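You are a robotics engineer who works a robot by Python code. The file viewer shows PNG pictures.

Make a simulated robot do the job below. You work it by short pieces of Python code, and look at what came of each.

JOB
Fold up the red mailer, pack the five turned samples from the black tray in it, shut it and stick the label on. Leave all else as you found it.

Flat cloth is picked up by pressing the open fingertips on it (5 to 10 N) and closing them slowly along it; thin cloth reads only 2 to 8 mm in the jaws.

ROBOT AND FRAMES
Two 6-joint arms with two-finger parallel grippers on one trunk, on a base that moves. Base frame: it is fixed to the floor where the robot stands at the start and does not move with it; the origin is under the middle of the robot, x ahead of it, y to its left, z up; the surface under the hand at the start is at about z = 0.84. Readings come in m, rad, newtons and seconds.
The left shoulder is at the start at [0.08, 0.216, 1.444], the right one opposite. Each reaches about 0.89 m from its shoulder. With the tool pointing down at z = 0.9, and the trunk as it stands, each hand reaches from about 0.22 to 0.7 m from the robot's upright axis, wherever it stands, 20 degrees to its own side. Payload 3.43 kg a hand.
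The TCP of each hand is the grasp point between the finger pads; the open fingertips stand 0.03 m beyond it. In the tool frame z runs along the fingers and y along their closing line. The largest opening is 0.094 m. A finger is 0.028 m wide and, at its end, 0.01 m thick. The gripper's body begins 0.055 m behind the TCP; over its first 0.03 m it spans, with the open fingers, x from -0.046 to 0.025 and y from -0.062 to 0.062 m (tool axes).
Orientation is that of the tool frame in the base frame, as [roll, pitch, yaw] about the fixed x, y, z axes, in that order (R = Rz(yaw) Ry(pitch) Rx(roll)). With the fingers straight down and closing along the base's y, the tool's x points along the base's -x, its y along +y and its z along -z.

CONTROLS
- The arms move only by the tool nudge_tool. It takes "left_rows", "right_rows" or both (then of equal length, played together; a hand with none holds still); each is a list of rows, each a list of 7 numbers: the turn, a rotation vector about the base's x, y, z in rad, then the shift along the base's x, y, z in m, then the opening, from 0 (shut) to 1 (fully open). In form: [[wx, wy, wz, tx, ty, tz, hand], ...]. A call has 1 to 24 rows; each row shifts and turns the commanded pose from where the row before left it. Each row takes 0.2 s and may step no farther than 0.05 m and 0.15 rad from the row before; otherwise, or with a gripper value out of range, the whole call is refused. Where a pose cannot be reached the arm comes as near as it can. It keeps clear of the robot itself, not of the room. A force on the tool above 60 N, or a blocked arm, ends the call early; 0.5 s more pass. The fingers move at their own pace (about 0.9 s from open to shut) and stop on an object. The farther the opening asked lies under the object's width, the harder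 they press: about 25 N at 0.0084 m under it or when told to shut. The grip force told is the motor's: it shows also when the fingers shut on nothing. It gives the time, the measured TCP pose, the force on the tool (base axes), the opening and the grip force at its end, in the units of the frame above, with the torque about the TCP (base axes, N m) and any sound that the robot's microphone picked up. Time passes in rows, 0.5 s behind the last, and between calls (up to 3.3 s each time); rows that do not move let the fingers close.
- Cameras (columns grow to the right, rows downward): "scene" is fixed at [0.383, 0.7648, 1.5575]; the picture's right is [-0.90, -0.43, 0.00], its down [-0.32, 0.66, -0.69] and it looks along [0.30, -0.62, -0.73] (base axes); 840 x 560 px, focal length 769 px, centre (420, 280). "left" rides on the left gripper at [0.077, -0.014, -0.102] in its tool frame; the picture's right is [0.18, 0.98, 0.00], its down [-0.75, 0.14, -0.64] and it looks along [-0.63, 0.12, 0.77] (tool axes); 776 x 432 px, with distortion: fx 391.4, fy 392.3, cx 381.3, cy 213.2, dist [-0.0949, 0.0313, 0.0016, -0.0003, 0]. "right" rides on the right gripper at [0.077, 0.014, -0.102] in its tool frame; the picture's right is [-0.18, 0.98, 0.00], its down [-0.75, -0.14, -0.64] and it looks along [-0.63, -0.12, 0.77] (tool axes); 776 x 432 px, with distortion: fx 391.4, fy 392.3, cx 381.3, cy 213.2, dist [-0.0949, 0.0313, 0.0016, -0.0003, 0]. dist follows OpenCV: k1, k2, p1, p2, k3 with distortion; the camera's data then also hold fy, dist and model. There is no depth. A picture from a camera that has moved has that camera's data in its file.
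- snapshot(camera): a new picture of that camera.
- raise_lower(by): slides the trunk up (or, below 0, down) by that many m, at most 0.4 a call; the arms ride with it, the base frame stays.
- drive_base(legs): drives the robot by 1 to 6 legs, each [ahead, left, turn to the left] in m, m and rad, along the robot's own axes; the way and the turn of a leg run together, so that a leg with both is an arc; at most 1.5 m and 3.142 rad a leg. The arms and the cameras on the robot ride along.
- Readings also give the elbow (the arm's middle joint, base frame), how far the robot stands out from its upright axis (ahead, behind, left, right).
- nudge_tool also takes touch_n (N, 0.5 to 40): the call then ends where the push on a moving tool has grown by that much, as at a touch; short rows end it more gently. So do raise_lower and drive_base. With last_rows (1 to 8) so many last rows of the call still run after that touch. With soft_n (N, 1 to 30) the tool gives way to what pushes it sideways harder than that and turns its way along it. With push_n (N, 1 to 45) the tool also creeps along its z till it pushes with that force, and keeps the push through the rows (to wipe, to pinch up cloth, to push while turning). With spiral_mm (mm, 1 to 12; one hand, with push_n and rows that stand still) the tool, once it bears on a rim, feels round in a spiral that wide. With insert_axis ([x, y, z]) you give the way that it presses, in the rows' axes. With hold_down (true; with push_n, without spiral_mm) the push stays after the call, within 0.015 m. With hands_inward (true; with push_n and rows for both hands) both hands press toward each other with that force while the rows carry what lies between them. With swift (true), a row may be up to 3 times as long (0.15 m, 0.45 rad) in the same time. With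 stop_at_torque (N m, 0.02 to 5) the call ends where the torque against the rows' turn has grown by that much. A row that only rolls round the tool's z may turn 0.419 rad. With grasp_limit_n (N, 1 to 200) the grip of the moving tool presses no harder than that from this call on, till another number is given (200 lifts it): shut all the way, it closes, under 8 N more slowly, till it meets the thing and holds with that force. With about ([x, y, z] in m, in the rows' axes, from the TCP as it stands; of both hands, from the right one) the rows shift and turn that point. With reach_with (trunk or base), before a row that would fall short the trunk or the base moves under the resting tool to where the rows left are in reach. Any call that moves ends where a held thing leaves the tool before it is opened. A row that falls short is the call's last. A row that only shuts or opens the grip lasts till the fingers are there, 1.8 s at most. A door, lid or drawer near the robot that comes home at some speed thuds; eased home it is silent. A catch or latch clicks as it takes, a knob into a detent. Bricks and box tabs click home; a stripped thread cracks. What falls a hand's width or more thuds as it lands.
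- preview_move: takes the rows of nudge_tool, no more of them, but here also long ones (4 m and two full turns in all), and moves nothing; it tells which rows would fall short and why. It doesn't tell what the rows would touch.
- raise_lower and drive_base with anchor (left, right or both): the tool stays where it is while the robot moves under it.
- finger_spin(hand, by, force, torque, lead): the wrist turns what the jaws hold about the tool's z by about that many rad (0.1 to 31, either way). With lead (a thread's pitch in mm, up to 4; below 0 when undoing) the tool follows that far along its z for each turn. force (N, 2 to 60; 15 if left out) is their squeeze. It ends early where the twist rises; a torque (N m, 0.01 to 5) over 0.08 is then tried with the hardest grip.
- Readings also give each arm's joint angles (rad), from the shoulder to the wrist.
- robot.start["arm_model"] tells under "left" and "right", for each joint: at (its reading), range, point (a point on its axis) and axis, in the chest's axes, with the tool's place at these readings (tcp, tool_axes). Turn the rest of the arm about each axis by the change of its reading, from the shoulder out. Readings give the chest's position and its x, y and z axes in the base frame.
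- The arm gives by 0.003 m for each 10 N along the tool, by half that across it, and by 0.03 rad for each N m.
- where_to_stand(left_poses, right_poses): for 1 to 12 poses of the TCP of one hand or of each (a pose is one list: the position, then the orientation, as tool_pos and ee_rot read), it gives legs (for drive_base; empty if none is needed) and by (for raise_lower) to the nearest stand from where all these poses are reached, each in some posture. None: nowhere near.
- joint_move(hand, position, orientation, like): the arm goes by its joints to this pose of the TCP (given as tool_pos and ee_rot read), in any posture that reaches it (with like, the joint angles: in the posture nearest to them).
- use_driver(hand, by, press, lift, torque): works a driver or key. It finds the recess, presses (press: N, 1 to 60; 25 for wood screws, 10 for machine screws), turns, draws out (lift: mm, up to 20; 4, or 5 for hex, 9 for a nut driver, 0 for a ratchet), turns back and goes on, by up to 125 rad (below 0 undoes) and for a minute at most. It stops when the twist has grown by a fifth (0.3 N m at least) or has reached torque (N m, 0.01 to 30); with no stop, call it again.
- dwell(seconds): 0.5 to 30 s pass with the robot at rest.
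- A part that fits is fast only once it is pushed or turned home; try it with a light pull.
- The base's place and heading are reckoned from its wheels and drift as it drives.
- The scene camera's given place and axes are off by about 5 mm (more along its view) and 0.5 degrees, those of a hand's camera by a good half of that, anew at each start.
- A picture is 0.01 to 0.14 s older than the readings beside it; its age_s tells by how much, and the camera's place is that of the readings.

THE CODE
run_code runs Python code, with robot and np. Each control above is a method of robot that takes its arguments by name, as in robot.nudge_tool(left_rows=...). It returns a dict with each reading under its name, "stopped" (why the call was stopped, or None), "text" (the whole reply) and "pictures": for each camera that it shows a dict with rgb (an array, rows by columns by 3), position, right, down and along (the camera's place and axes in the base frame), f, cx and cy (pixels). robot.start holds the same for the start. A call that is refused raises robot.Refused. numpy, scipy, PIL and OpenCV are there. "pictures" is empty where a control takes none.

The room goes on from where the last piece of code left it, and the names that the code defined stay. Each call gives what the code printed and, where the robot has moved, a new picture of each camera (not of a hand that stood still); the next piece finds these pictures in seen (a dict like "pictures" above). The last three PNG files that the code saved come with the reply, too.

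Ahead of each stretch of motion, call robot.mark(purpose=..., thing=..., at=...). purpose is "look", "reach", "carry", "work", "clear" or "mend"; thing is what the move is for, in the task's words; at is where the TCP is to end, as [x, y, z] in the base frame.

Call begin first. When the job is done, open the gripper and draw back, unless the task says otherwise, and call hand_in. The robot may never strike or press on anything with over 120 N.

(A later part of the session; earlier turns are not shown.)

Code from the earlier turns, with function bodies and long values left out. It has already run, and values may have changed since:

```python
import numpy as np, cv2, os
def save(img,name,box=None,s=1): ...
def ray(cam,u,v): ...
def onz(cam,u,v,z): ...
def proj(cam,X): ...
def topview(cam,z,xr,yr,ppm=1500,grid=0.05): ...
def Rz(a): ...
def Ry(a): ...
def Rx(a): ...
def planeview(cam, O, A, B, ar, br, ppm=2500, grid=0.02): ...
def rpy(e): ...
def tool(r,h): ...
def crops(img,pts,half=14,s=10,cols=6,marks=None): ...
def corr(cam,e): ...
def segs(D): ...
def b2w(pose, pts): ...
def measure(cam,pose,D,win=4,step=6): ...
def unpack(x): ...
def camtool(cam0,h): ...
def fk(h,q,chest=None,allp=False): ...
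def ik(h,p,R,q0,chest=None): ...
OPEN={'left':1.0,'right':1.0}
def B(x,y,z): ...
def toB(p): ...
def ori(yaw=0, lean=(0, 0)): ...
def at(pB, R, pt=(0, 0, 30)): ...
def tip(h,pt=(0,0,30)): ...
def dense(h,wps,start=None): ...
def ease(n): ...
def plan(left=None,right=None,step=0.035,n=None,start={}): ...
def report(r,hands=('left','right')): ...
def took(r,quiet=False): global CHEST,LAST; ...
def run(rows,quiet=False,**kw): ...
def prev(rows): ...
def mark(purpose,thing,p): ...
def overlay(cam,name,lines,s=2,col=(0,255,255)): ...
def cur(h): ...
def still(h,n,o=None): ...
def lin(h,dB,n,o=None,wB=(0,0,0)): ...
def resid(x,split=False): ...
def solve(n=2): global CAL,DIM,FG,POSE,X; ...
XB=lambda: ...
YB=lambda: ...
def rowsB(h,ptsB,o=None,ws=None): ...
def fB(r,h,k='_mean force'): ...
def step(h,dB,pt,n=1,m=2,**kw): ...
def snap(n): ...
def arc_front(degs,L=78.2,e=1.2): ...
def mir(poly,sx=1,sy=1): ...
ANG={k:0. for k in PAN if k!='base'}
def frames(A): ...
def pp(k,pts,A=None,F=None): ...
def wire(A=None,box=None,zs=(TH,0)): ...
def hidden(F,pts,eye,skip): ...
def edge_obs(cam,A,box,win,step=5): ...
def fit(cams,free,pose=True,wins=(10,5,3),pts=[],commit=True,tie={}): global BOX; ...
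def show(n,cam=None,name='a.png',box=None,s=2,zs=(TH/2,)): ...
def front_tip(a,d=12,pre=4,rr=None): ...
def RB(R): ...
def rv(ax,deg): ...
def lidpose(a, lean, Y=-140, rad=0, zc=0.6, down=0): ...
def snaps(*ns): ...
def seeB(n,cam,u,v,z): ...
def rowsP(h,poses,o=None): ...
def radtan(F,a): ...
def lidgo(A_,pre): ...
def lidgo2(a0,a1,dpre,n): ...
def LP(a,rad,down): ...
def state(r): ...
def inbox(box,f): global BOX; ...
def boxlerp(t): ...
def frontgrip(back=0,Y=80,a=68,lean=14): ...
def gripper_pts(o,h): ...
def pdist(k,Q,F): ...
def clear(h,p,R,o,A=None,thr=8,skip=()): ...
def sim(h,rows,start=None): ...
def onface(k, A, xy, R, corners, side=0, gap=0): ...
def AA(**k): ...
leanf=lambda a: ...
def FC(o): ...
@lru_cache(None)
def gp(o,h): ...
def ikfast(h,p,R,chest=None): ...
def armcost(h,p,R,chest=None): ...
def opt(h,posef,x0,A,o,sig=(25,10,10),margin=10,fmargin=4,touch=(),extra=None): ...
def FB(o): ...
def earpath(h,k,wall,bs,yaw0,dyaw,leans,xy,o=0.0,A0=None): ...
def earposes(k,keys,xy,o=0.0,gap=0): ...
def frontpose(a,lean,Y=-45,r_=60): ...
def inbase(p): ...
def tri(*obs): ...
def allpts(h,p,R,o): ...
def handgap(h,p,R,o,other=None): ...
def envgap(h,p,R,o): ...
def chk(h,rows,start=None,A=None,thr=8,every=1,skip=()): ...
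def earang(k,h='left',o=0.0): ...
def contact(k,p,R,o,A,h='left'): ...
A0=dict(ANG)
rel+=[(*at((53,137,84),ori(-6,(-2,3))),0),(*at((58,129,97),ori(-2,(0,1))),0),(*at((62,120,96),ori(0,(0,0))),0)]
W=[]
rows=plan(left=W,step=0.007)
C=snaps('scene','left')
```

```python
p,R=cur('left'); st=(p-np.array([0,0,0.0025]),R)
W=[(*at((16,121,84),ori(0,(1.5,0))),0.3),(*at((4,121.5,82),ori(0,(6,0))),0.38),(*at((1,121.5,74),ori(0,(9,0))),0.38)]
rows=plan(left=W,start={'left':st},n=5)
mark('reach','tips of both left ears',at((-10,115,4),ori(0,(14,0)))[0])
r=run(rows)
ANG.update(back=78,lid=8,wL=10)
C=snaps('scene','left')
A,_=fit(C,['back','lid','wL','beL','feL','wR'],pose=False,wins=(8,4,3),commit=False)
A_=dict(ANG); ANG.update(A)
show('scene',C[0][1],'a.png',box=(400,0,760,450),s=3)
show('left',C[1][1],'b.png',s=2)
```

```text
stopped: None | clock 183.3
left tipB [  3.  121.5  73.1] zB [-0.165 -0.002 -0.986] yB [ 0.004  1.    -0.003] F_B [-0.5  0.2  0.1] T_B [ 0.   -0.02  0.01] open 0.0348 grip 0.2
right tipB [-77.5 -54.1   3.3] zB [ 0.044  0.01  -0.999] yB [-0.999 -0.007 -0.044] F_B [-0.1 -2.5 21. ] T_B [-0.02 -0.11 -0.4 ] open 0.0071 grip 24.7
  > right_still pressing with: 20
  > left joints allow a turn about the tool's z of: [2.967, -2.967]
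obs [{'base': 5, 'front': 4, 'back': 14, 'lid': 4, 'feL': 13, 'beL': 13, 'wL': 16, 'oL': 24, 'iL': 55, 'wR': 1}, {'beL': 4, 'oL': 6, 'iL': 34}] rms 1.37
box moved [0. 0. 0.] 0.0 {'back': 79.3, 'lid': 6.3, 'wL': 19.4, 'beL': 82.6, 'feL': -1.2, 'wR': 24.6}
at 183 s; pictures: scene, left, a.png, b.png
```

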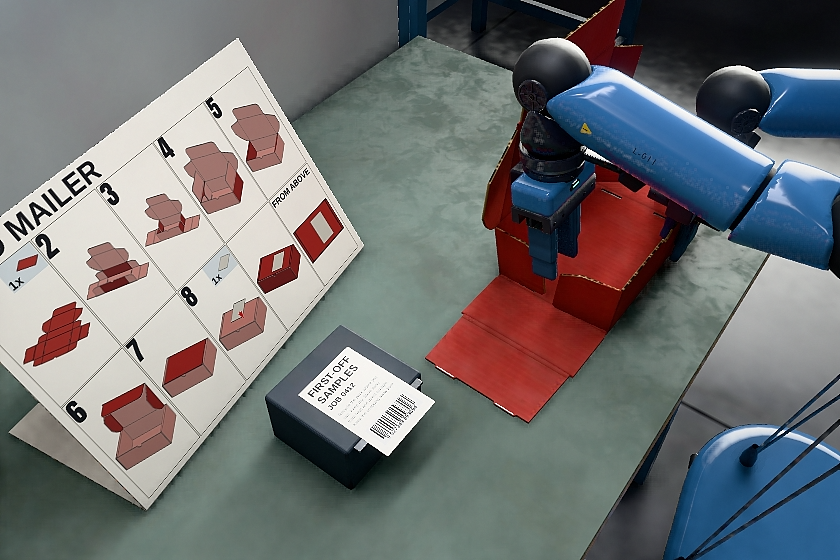

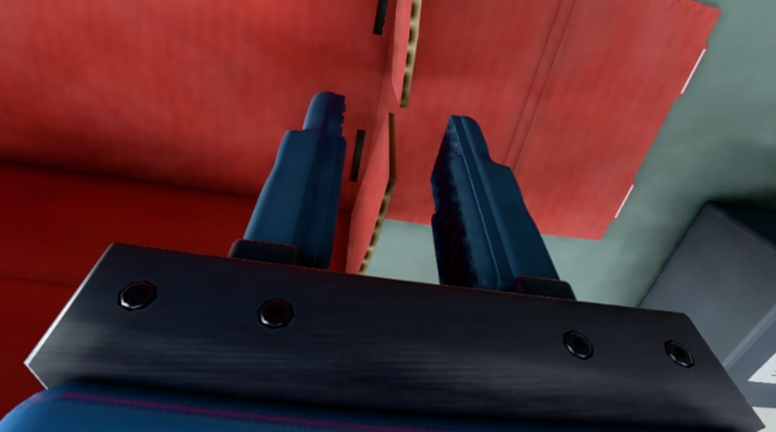

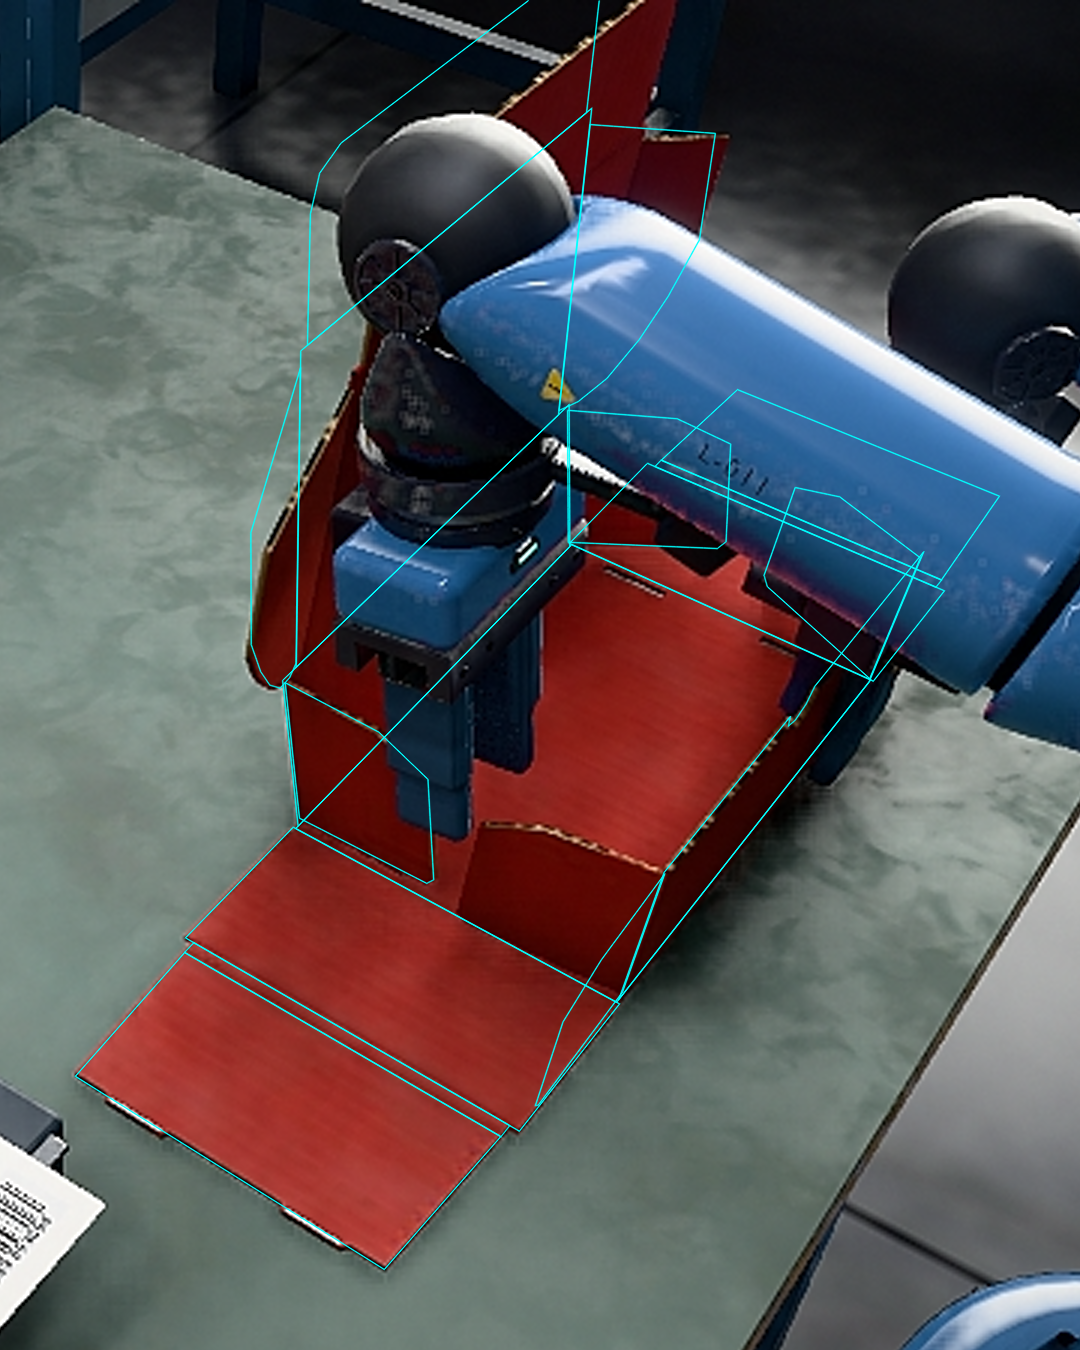

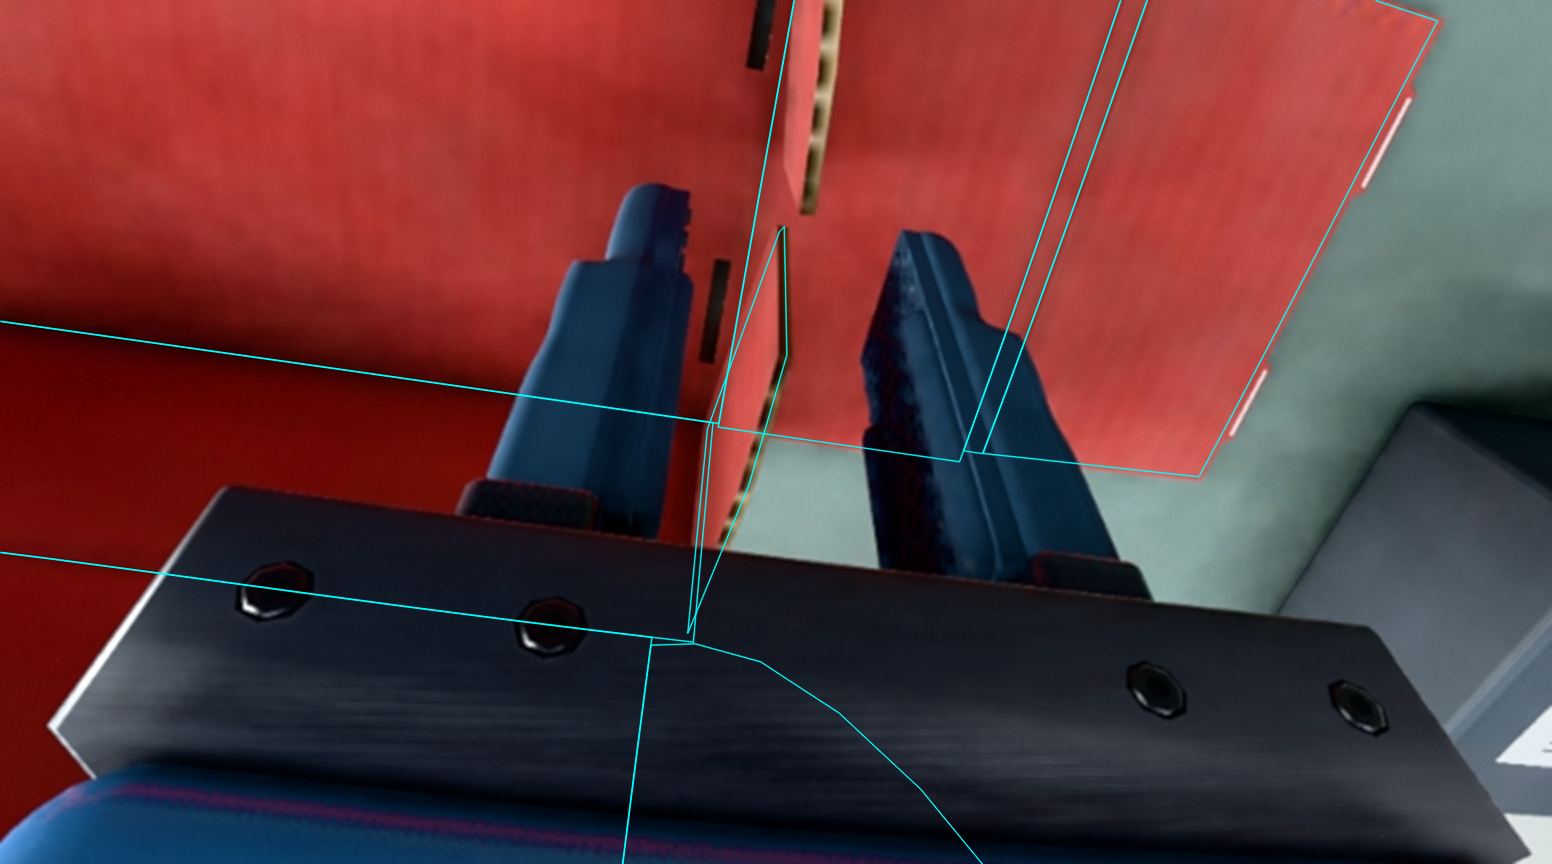

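```python
ANG.update(feL=83,lid=16,wL=12,wR=11.5,beL=82.6,back=79.3)
P3=lambda u,v,b=(400,0),s=3: np.array([b[0]+u/s,b[1]+v/s])
pts=[(0,'wR',(273,-174.8,1.5),P3(728,136)),(0,'wR',(297,-106.5,1.5),P3(637,141)),(0,'wL',(273,174.8,1.5),P3(265,553)),(0,'lid',(304.2,106.5,1.5),P3(355,370))]
A,_=fit(C,['back','lid','wL','beL','wR','tuck'],pose=False,wins=(0,3,2),pts=pts,commit=True)
show('scene',C[0][1],'a.png',box=(400,0,760,450),s=3)
p,R=cur('left'); print(clear('left',p,R,0.37,thr=15))
for k in('beL','feL'):
    sx=1 if k=='beL' else -1
    print(k,pp(k,[(sx*84,187.3,1.5),(sx*137,187.3,1.5)]).round(1))
```

```text
obs [{'base': 5, 'front': 4, 'back': 15, 'tuck': 5, 'beL': 13, 'wL': 34, 'oL': 30, 'iL': 55, 'wR': 11}, {'beL': 4, 'oL': 6, 'iL': 32}] rms 0.88
box moved [0. 0. 0.] 0.0 {'back': 79.9, 'lid': 14.2, 'wL': 10.4, 'beL': 82.4, 'wR': 11.5, 'tuck': -0.7}
{'finger+1/beL': 13.0, 'body/lid': 9.7, 'body/wL': 2.7, 'wrist/lid': 9.8, 'wrist/tuck': -0.6, 'wrist/wL': 6.6}
beL [[  7.1 124.4  21.3]
 [ 16.4 124.4  73.4]]
feL [[ -5.  123.5  11.9]
 [ -7.3 123.5  64.9]]
at 183 s; pictures: a.png
```

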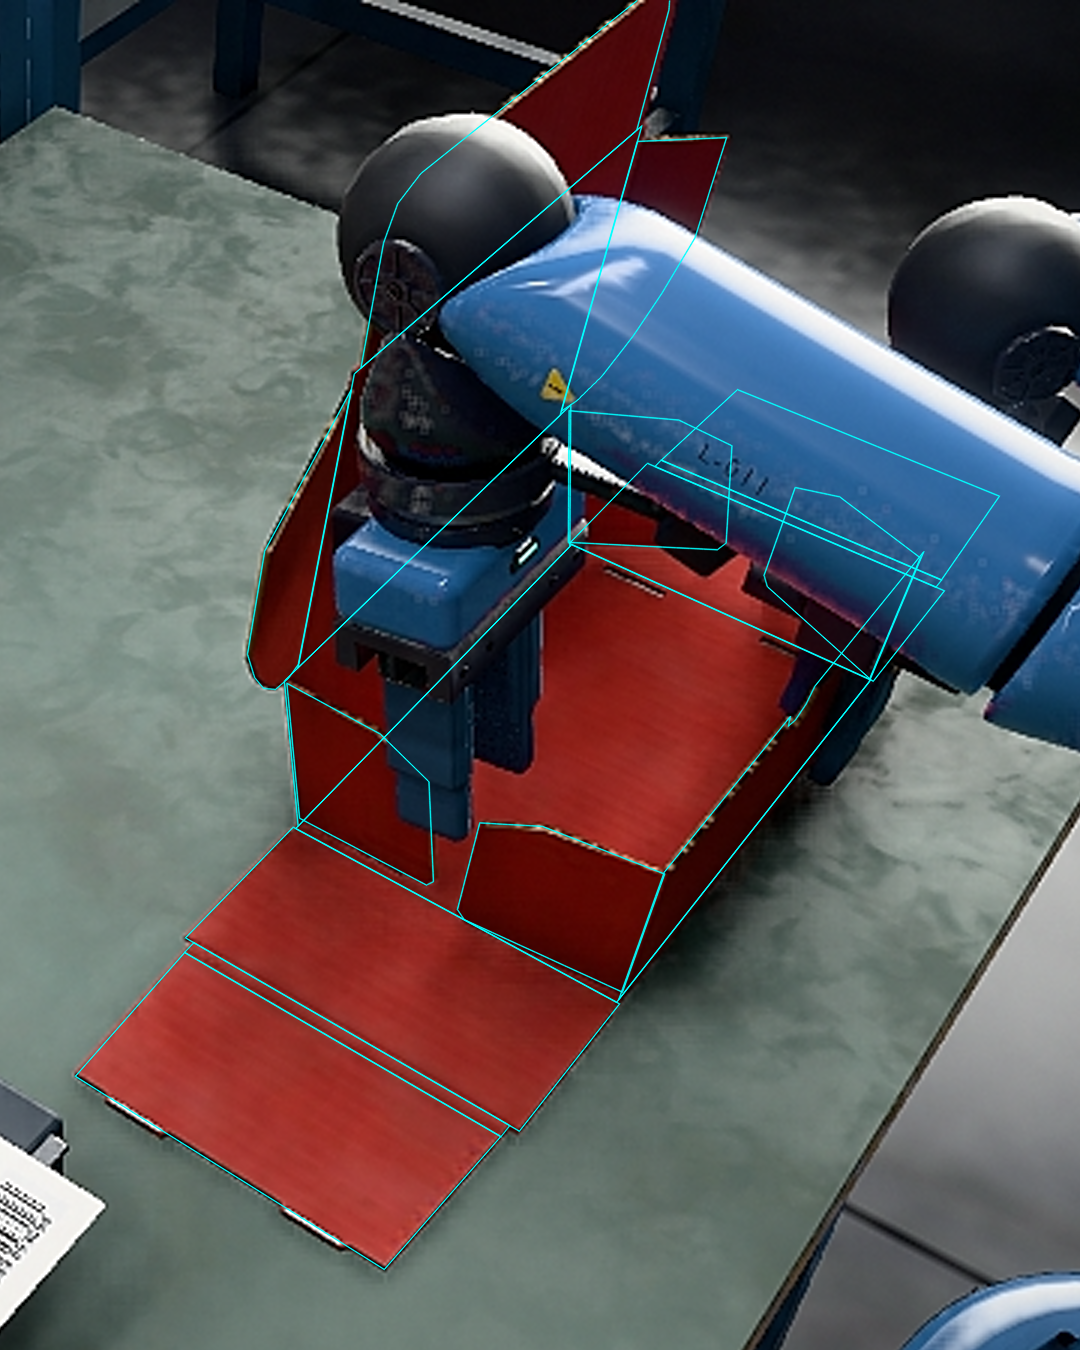

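```python
W=[(*at((1,119.5,50),ori(0,(8,0))),0.38),(*at((-1.8,115.5,20),ori(0,(8,0))),0.38),(*at((-1.8,114.7,14),ori(0,(8,0))),0.38)]
rows=plan(left=W,n=5)
chk('left',rows,None,thr=6)
rows['left_rows']+= [[0,0,0,0,0,0,0.0]]
mark('reach','tips of both left ears',W[-1][0])
r=run(rows)
ANG.update(feL=90,beL=90)
C=snaps('scene','left')
A,_=fit(C,['back','lid','wL','wR'],pose=True,wins=(4,3,2),commit=True)
show('scene',C[0][1],'a.png',box=(440,150,720,450),s=4)
```

```text
0 [  2. 121.  66.] 0.38 {'body/wL': 5.0, 'wrist/tuck': 0.7} hand 95.4 env (182, 171) D0.568 q6 1.91 q7 -0.03 el 1.40
1 [  1. 120.  51.] 0.38 {'wrist/tuck': 0.4} hand 90.8 env (178, 176) D0.572 q6 1.86 q7 -0.02 el 1.39
2 [ -1. 118.  36.] 0.38 {'wrist/tuck': -1.1} hand 87.8 env (176, 178) D0.578 q6 1.81 q7 -0.02 el 1.35
3 [ -2. 116.  21.] 0.38 {'wrist/tuck': 0.6} hand 85.0 env (175, 180) D0.586 q6 1.77 q7 -0.01 el 1.31
4 [ -2. 115.  14.] 0.38 {'wrist/tuck': 1.1} hand 83.9 env (175, 180) D0.591 q6 1.74 q7 -0.01 el 1.28
stopped: None | clock 185.6
left tipB [ -0.4 114.8  14. ] zB [-0.143  0.001 -0.99 ] yB [-0.004  1.     0.002] F_B [-0.3 -0.3  0.8] T_B [ 0.02 -0.01  0.03] open 0.0064 grip 25.7
right tipB [-77.8 -53.9   3.2] zB [ 0.048  0.01  -0.999] yB [-0.999 -0.009 -0.048] F_B [ 0.3 -3.2 18.9] T_B [ 0.02 -0.11 -0.33] open 0.0071 grip 24.9
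  > right_still pressing with: 20
  > left joints allow a turn about the tool's z of: [2.967, -2.967]
obs [{'base': 5, 'front': 4, 'back': 14, 'lid': 2, 'tuck': 16, 'beL': 13, 'wL': 32, 'oL': 30, 'iL': 55, 'wR': 19}, {'iL': 13}] rms 0.81
box moved [-0.6  0.1  0. ] -0.09 {'back': 78.7, 'lid': 15.3, 'wL': 11.0, 'wR': 11.2}
at 186 s; pictures: scene, left, a.png
```

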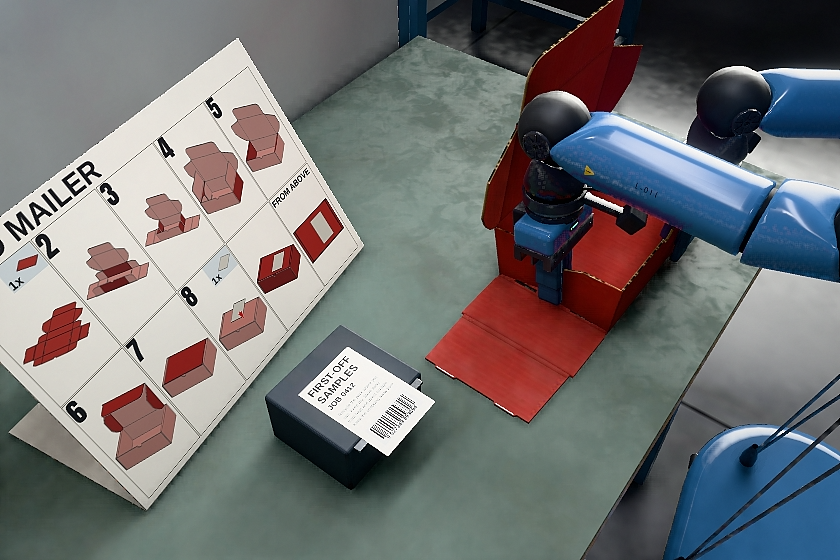

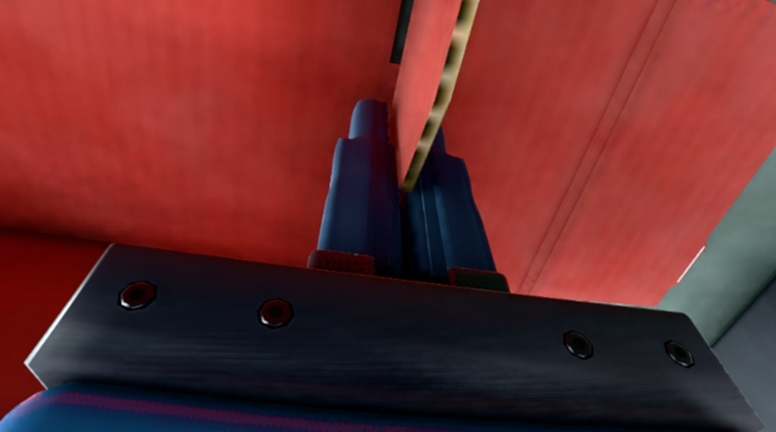

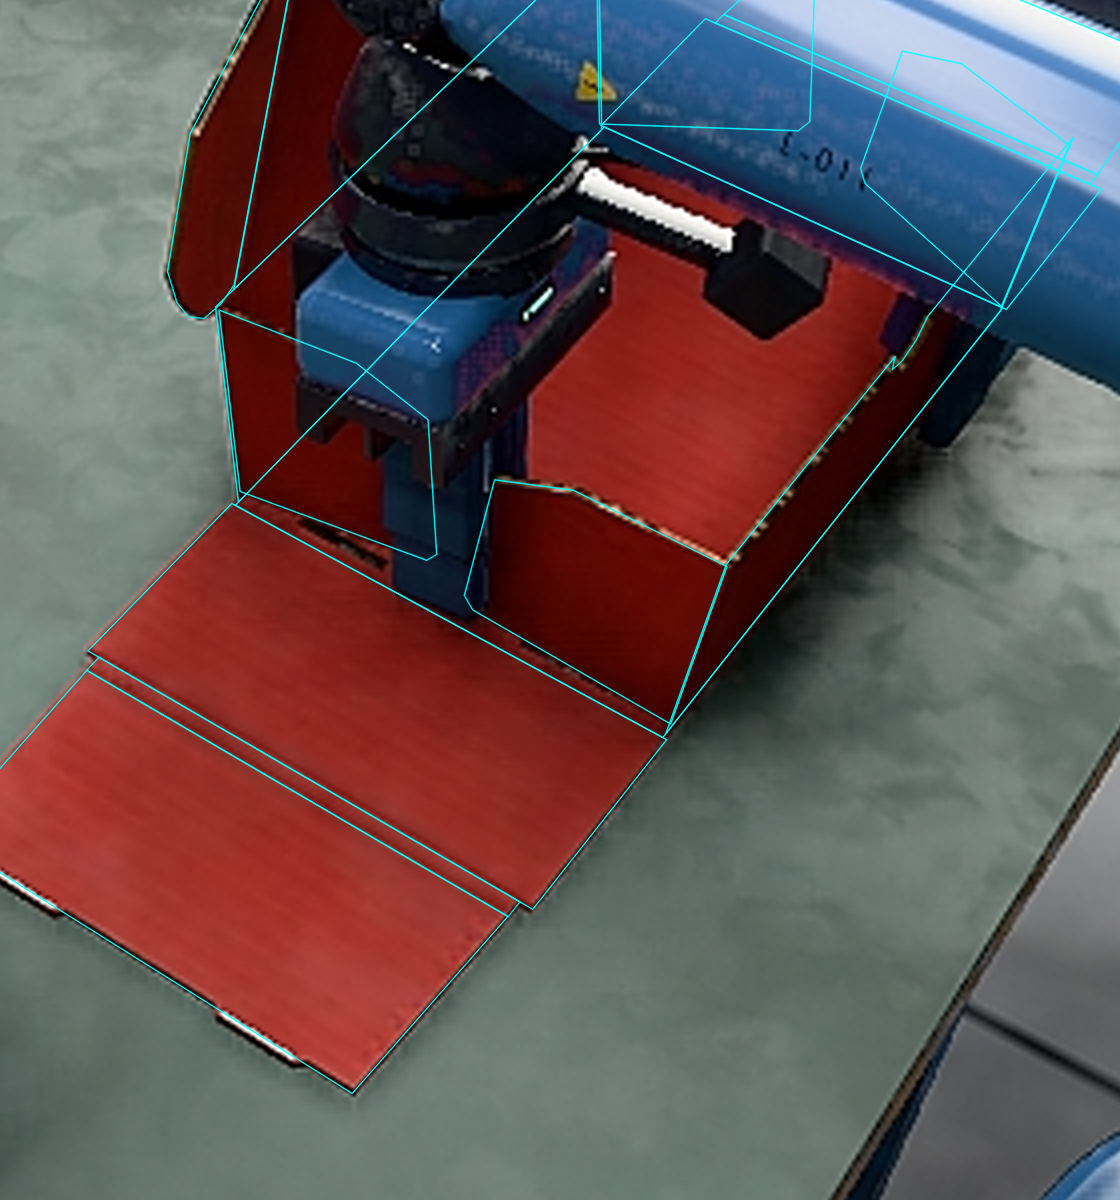

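```python
W=[(*at((-11,114.7,4.0),ori(0,(16,0))),0.0)]
rows=plan(left=W,n=6)
print(ikfast('left',*W[0][:2]))
mark('work','hold both end walls upright by the left ears',W[-1][0])
r=run(rows)
ANG.update(back=86,lid=-2,front=89)
C=snaps('scene','left','right')
A,_=fit(C[:1],['back','lid','wL','wR','front'],pose=True,wins=(8,4,3),commit=True)
show('scene',C[0][1],'a.png',box=(400,0,760,450),s=3)
```

```text
{'D': np.float64(0.6181249918440993), 'el': np.float64(1.1075950572733755), 'q5': np.float64(0.003326549034773257), 'q6': np.float64(1.7915387489723926), 'q7': np.float64(-0.014249295930654366), 'az': np.float64(-0.19592405500812962), 'up': np.float64(-1.0630791630808458)}
stopped: None | clock 187.3
left tipB [ -4.9 113.   14.2] zB [-0.249 -0.002 -0.969] yB [-0.001  1.    -0.002] F_B [ 8.   0.8 18.8] T_B [-0.05 -0.36  0.04] open 0.0065 grip 24.8
right tipB [-77.4 -54.7   3.8] zB [ 0.054  0.01  -0.999] yB [-0.998 -0.011 -0.054] F_B [-2.2 -1.5 21.1] T_B [-0.07 -0.29 -0.3 ] open 0.0071 grip 25.2
  > right_still pressing with: 20
  > left joints allow a turn about the tool's z of: [2.967, -2.967]
obs [{'base': 1, 'front': 5, 'back': 16, 'tuck': 15, 'feL': 1, 'beL': 13, 'wL': 29, 'oL': 30, 'iL': 55, 'wR': 19}] rms 0.81
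box moved [0.1 0.  0. ] 0.26 {'back': 80.0, 'lid': 9.7, 'wL': 10.5, 'wR': 11.4, 'front': 79.0}
at 187 s; pictures: scene, left, a.png
```

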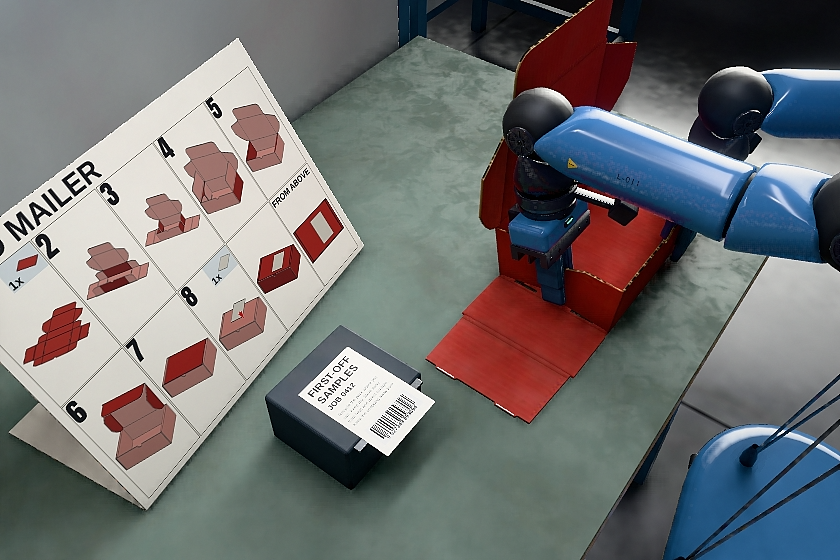

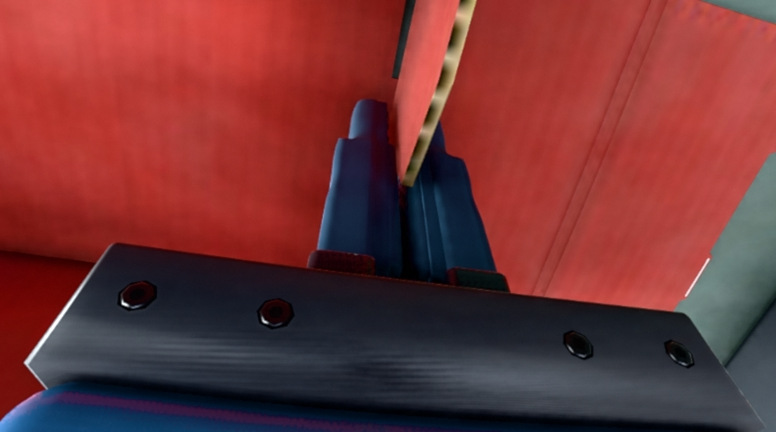

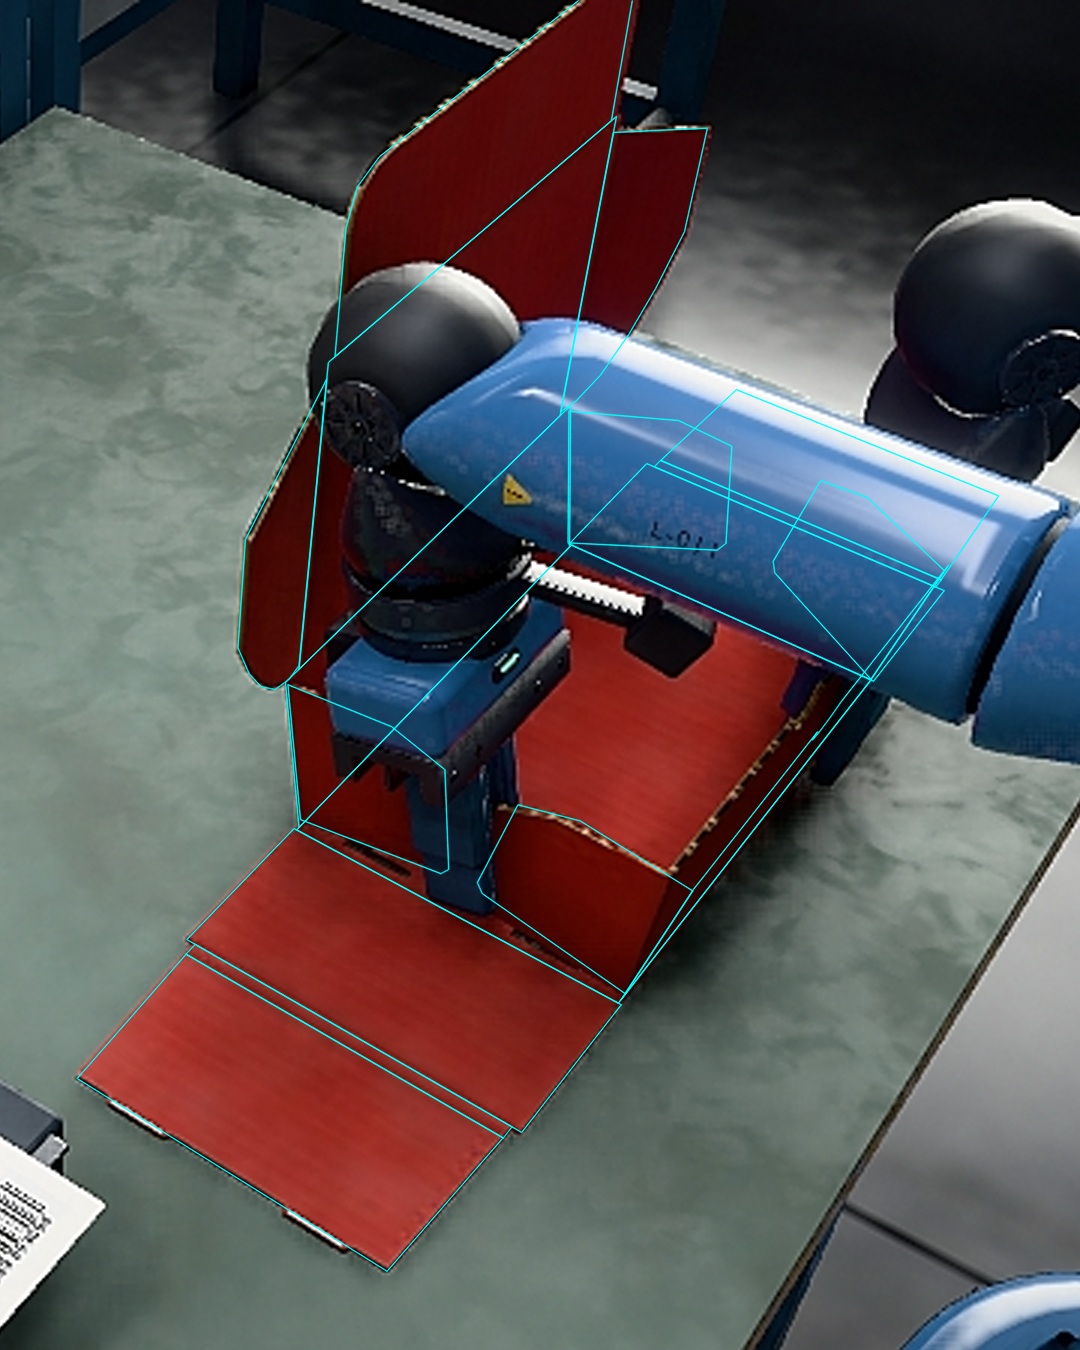

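```python
ANG['front']=86.5
r=run(lin('left',(0,0,-3),4),grasp_limit_n=9)
ANG.update(back=85,lid=0)
C=snaps('scene','left')
A,_=fit(C[:1],['back','lid','wL','wR'],pose=True,wins=(8,4,3),commit=True)
show('scene',C[0][1],'a.png',box=(400,0,760,450),s=3)
```

```text
stopped: None | clock 188.2
left tipB [ -8.9 113.4   8.3] zB [-0.27  -0.002 -0.963] yB [ 0.001  1.    -0.002] F_B [ 3.3 -0.7 13.2] T_B [ 0.06  0.   -0.01] open 0.0076 grip 9.4
right tipB [-77.7 -54.4   3.7] zB [ 0.037  0.01  -0.999] yB [-0.999 -0.008 -0.037] F_B [ 2.1 -1.7 19.8] T_B [-0.06  0.27 -0.22] open 0.0071 grip 25.2
  > right_still pressing with: 20
  > left joints allow a turn about the tool's z of: [2.967, -2.967]
obs [{'base': 4, 'front': 7, 'back': 16, 'tuck': 17, 'feL': 1, 'beL': 13, 'wL': 28, 'oL': 30, 'iL': 55, 'wR': 17}] rms 0.81
box moved [-0.3  0.2  0. ] 0.23 {'back': 80.6, 'lid': 7.7, 'wL': 10.5, 'wR': 11.7}
at 188 s; pictures: scene, left, a.png
```

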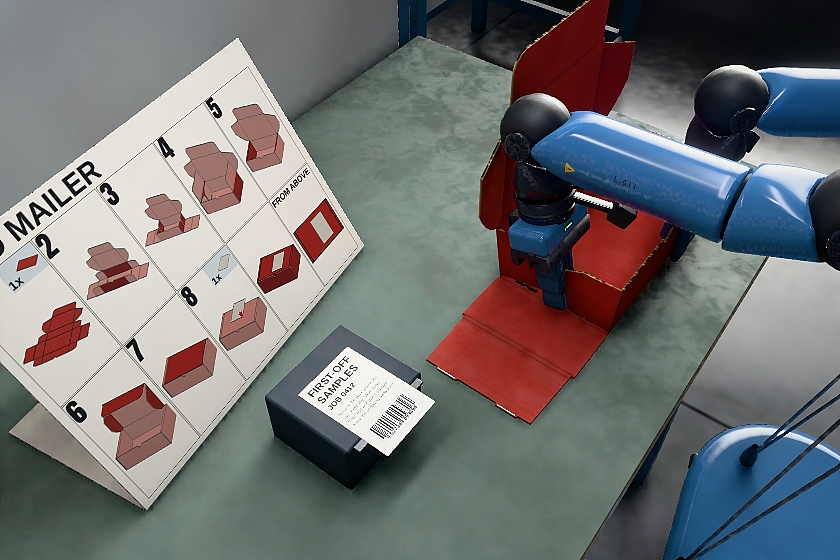

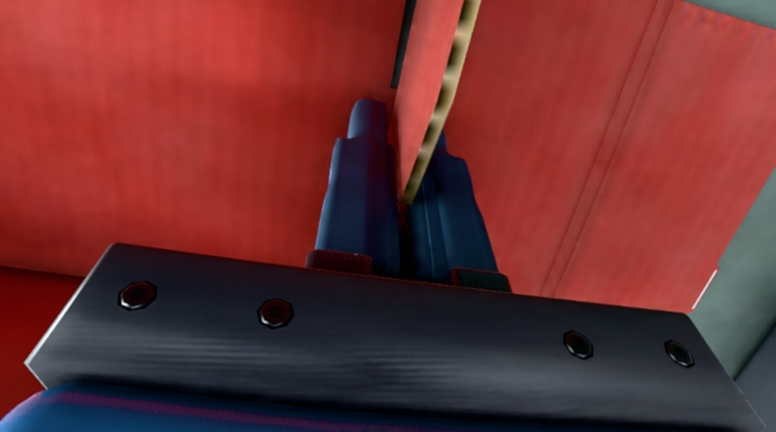

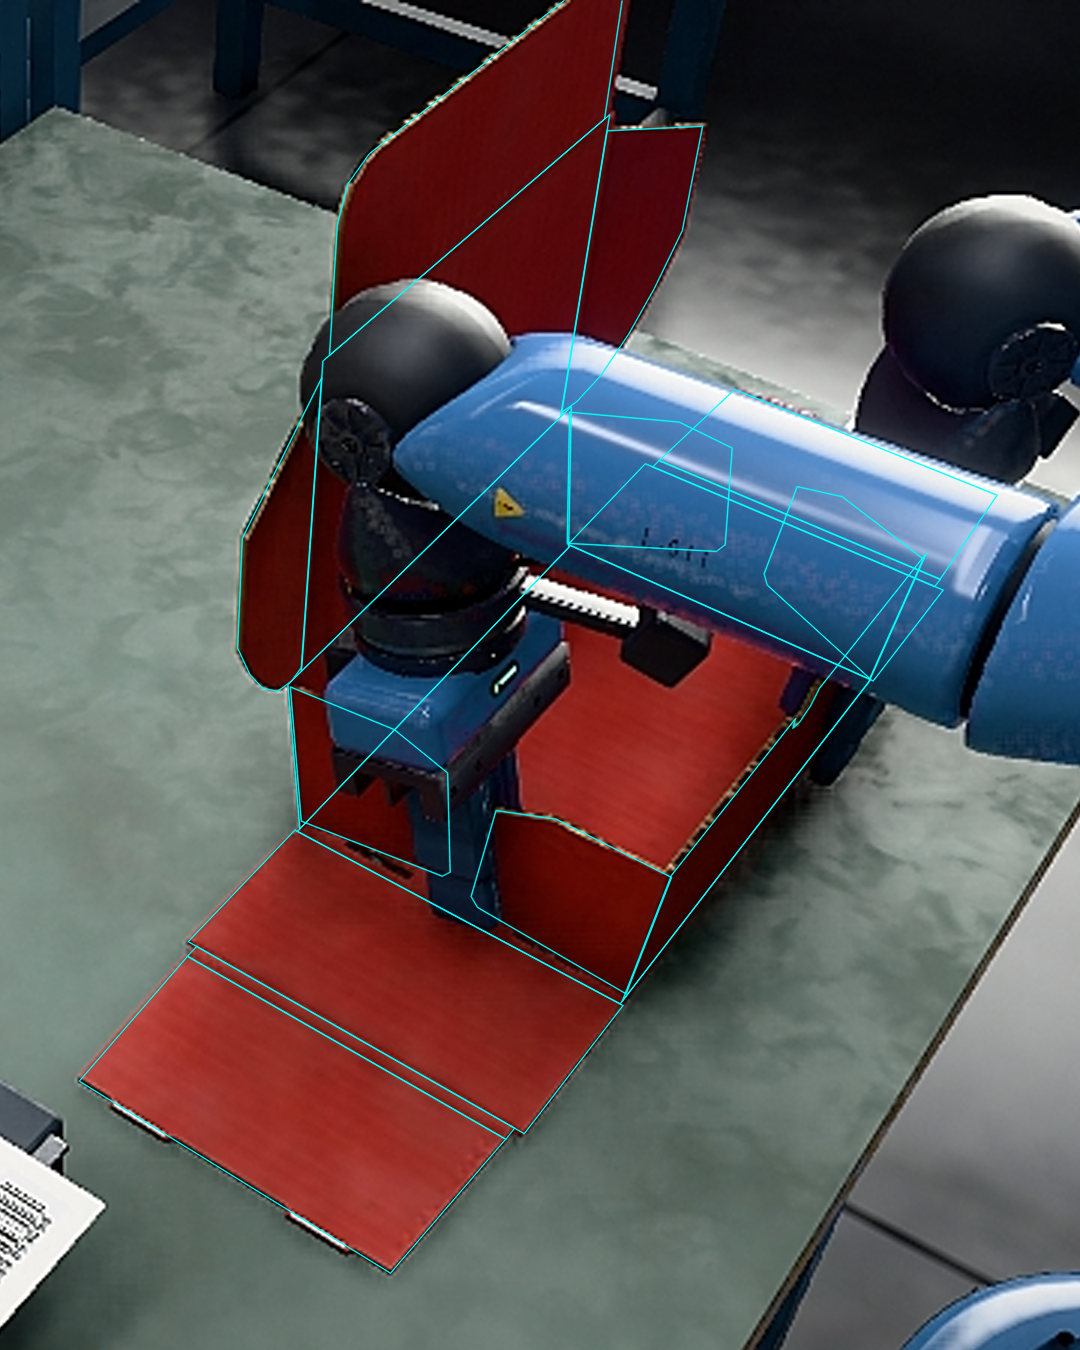

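```python
r=run(still('left',3),push_n=22,hold_down=True,insert_axis=[0,0,-1])
C=snaps('scene','left','right')
A,_=fit(C[:1],['back','lid','wL','wR'],pose=True,wins=(4,3),commit=True)
# right-hand plan for both right ears
keysFR=[(66,62,(-8,-14)),(95,80,(-2,-14)),(120,92,(5,-13)),(140,100,(9,-12)),(155,104,(10,-12)),(168,106,(10,-12))]
WFR=earposes('feR',keysFR[:3],(-92,-168))+earposes('feR',keysFR[3:],(-92,-165))
for (b,_,_),(p,R,o) in zip(keysFR,WFR):
    k=ikfast('right',p,R)
    print(b,toB(p+R[:,2]*0.03).round(),clear('right',p,R,0,AA(feR=b),thr=12),handgap('right',p,R,0),{n:round(float(k[n]),2) for n in('D','el','q6','q7')})
print(pp('feR',[(-84,-187.3,1.5),(-137,-187.3,1.5)]).round(1),pp('beR',[(84,-187.3,1.5),(137,-187.3,1.5)]).round(1))
show('right',C[2][1],'c.png',s=1)
```

```text
stopped: None | clock 188.9
left tipB [ -8.2 113.3   6.2] zB [-0.266  0.001 -0.964] yB [ 0.006  1.    -0.   ] F_B [ 1.7  1.2 21. ] T_B [ 0.01 -0.04  0.  ] open 0.0075 grip 9.7
right tipB [-77.7 -54.1   3.5] zB [ 0.038  0.011 -0.999] yB [-0.999 -0.004 -0.038] F_B [ 3.  -2.5 19.3] T_B [ 0.03  0.2  -0.26] open 0.0071 grip 25.5
  > left_mean force: [2.09, 0.34, 17.68]
  > left_still pressing with: 22
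  > right_mean force: [2.38, -3.0, 19.42]
  > right_still pressing with: 20
  > left joints allow a turn about the tool's z of: [2.967, -2.967]
obs [{'base': 4, 'front': 6, 'back': 16, 'tuck': 19, 'feL': 1, 'beL': 13, 'wL': 28, 'oL': 30, 'iL': 55, 'wR': 17}] rms 0.97
box moved [-0.3  0.1  0. ] -0.08 {'back': 81.3, 'lid': 6.9, 'wL': 10.6, 'wR': 11.3}
66 [ -35. -151.   19.] {'finger+1/feR': 0.0, 'finger-1/feR': 0.7} 186.5 {'D': 0.47, 'el': 1.85, 'q6': 1.48, 'q7': -0.72}
95 [ -23. -127.   20.] {'finger+1/feR': 0.0, 'finger-1/feR': 2.6} 163.9 {'D': 0.5, 'el': 1.74, 'q6': 1.58, 'q7': -1.0}
120 [ -23. -104.   20.] {'finger+1/feR': 0.0, 'finger-1/feR': 4.6} 137.3 {'D': 0.52, 'el': 1.62, 'q6': 1.68, 'q7': -1.16}
140 [-32. -88.  20.] {'finger+1/feR': 0.0, 'finger-1/feR': 6.2} 117.3 {'D': 0.54, 'el': 1.56, 'q6': 1.72, 'q7': -1.25}
155 [-41. -76.  19.] {'finger+1/feR': -0.0, 'finger-1/base': 11.5, 'finger-1/feR': 7.5} 105.7 {'D': 0.54, 'el': 1.56, 'q6': 1.73, 'q7': -1.29}
168 [-51. -69.  18.] {'finger+1/base': 11.9, 'finger+1/front': 12.0, 'finger+1/feR': -0.0, 'finger-1/base': 10.8, 'finger-1/feR': 8.6} 99.8 {'D': 0.53, 'el': 1.58, 'q6': 1.72, 'q7': -1.3}
[[ -10.  -141.9   12.9]
 [ -13.2 -141.9   65.8]] [[  11.1 -141.5   19. ]
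 [  19.2 -141.5   71.3]]
at 189 s; pictures: scene, c.png
```

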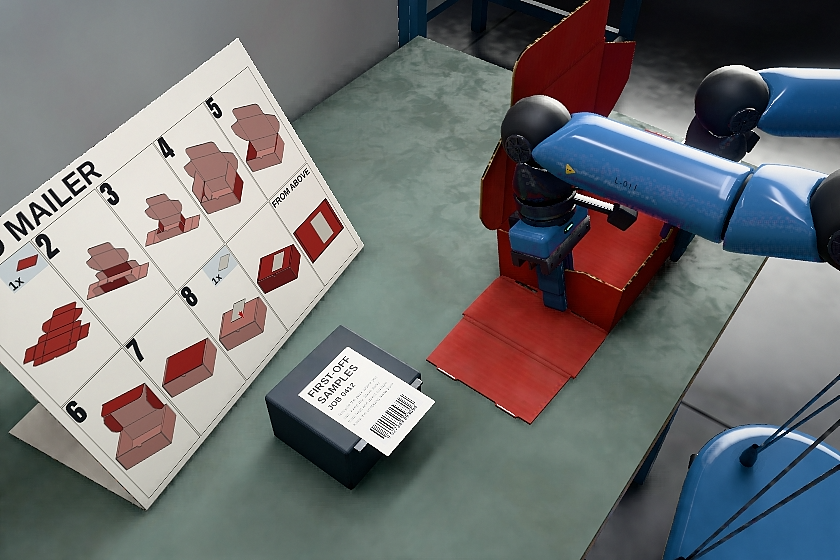

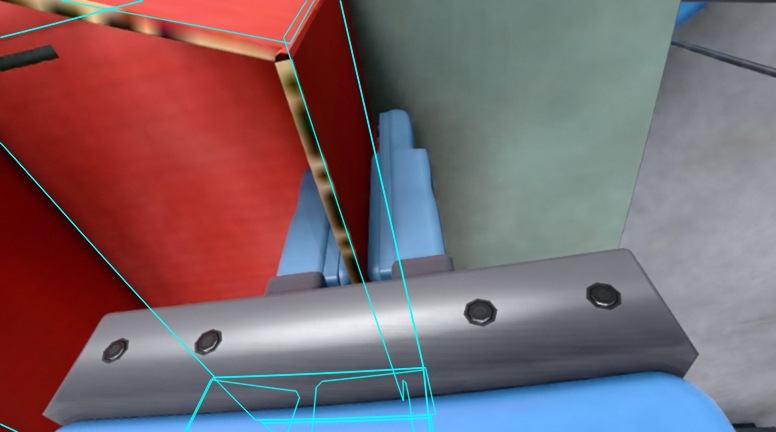

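```python
R90=ori(90)
def earb(k,p,R,o,h='right',A=None):
    G=gripper_pts(o,h); Q=toB(p+np.vstack([G['finger+1'],G['finger-1']])@R.T/1000); A=dict(A or ANG)
    for b in np.arange(180,59,-0.5):
        A[k]=b; F=frames(A); d=pdist(k,Q,F)
        if d.min()<0.2:
            q=(Q[d.argmin()]-F[k][1])@F[k][0]; return float(b),q.round()[:2].tolist()
p,R=cur('right'); st=(p-np.array([0,0,0.009]),R)
Rf=ori(90,(-2.5,0))
W0=[(p+np.array([0,0,0.001]),R,0.3)]
W1=[(*at((-80,-57,55),Rf),0.33),(*at((-73,-75,92),Rf),0.4),(*at((-28,-148,97),R90),0.43),(*at((0,-171,62),R90),0.43),(*at((2,-168,20),R90),0.43)]
W2=[(*at((2,-152,11),R90),0.43),(*at((2,-129,10),R90),0.45),(*at((2,-105,10),R90),0.6),(*at((2,-87,10),R90),0.82),(*at((2,-76,10),R90),1.0),(*at((2,-68,10),R90),1.0)]
for p_,R_,o in W2: print(toB(p_+R_[:,2]*0.03).round(),o,earb('feR',p_,R_,o*0.99),earb('beR',p_,R_,o*0.99),handgap('right',p_,R_,o),clear('right',p_,R_,o,thr=8,skip=('feR','beR')))
rows0=plan(right=W0,start={'right':st},n=3)
for w in rows0['right_rows']: w[6]=0.3
o_=OPEN['right']; OPEN['right']=0.3
rows1=plan(right=W1,start={'right':W0[0][:2]},step=0.035)
OPEN['right']=o_
chk('right',rows1,W0[0][:2],thr=9)
rowsA={'right_rows':rows0['right_rows']+rows1['right_rows']}
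prev(rowsA)
```

```text
[   2. -152.   11.] 0.43 (71.0, [-137.0, -181.0]) (71.5, [137.0, -183.0]) 166.2 {}
[   2. -129.   10.] 0.45 (91.5, [-111.0, -160.0]) (91.5, [107.0, -159.0]) 143.2 {'finger+1/base': 7.0, 'finger+1/oR': 7.0, 'finger-1/base': 7.0, 'finger-1/oR': 7.0}
[   2. -105.   10.] 0.6 (124.0, [-111.0, -159.0]) (124.5, [108.0, -159.0]) 119.2 {'finger+1/base': 7.0, 'finger+1/oR': 7.0, 'finger-1/base': 7.0, 'finger-1/oR': 7.0}
[  2. -87.  10.] 0.82 (148.0, [-112.0, -165.0]) (149.0, [110.0, -164.0]) 101.2 {'finger+1/base': 7.0, 'finger-1/base': 7.0}
[  2. -76.  10.] 1.0 (161.5, [-112.0, -171.0]) (162.0, [111.0, -171.0]) 90.2 {'finger+1/base': 7.0, 'finger-1/base': 7.0}
[  2. -68.  10.] 1.0 (163.5, [-112.0, -178.0]) (164.5, [111.0, -178.0]) 82.2 {'finger+1/base': 7.0, 'finger-1/base': 7.0}
0 [-79. -55.  17.] 0.31 {} hand 86.4 env (354, 351) D0.511 q6 1.68 q7 -0.81 el 1.68
1 [-80. -56.  41.] 0.32 {} hand 88.9 env (357, 353) D0.493 q6 1.76 q7 -0.80 el 1.76
2 [-78. -63.  76.] 0.36 {} hand 95.1 env (370, 355) D0.468 q6 1.86 q7 -0.82 el 1.86
3 [-70. -82.  93.] 0.4 {} hand 114.1 env (391, 361) D0.453 q6 1.92 q7 -0.88 el 1.92
4 [ -54. -111.   96.] 0.42 {} hand 136.3 env (418, 368) D0.450 q6 1.94 q7 -0.97 el 1.93
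5 [ -34. -141.   97.] 0.43 {} hand 161.0 env (447, 377) D0.453 q6 1.96 q7 -1.08 el 1.92
6 [ -13. -162.   86.] 0.43 {} hand 178.7 env (465, 381) D0.468 q6 1.93 q7 -1.15 el 1.86
7 [   1. -171.   57.] 0.43 {} hand 185.1 env (468, 380) D0.493 q6 1.83 q7 -1.19 el 1.76
8 [   2. -170.   33.] 0.43 {} hand 183.8 env (464, 378) D0.510 q6 1.75 q7 -1.19 el 1.68
9 [   2. -168.   20.] 0.43 {} hand 182.2 env (462, 377) D0.519 q6 1.72 q7 -1.18 el 1.64
preview: every row is in reach
at 189 s; pictures: scene
```

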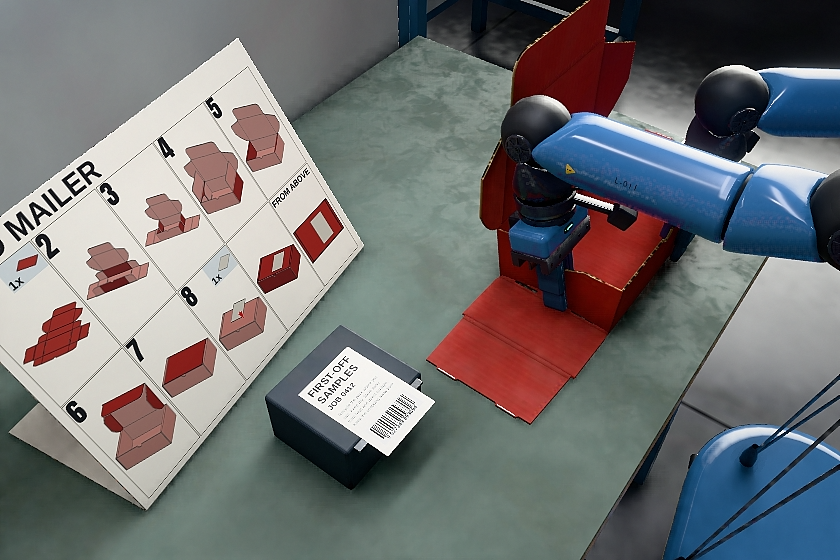

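```python
mark('clear','front wall of the mailer',W0[0][0])
r=run(rows0)
C=snaps('scene','right')
A,_=fit(C[:1],['back','lid','front'],pose=True,wins=(3,2),commit=False)
show('scene',C[0][1],'a.png',box=(440,150,720,450),s=3)
if A['front']>82 or True:
    pass
```

```text
stopped: None | clock 190.2
left tipB [ -8.1 113.8   5.9] zB [-0.265 -0.001 -0.964] yB [ 0.004  1.    -0.002] F_B [ 1.   1.2 21.7] T_B [0.04 0.03 0.03] open 0.0073 grip 9.0
right tipB [-79.7 -55.4   5.9] zB [ 0.034  0.006 -0.999] yB [-0.999 -0.014 -0.034] F_B [ 0.1  0.2 -0.1] T_B [0.02 0.06 0.05] open 0.0282 grip 0.0
  > left_still pressing with: 22
  > right joints allow a turn about the tool's z of: [3.665, -2.094]
obs [{'base': 4, 'front': 22, 'back': 15, 'lid': 1, 'tuck': 18, 'feL': 2, 'beL': 13, 'wL': 28, 'oL': 30, 'iL': 55, 'wR': 18}] rms 0.77
box moved [0.3 0.1 0. ] 0.11 {'back': 81.5, 'lid': 6.7, 'front': 78.9}
at 190 s; pictures: scene, right, a.png
```

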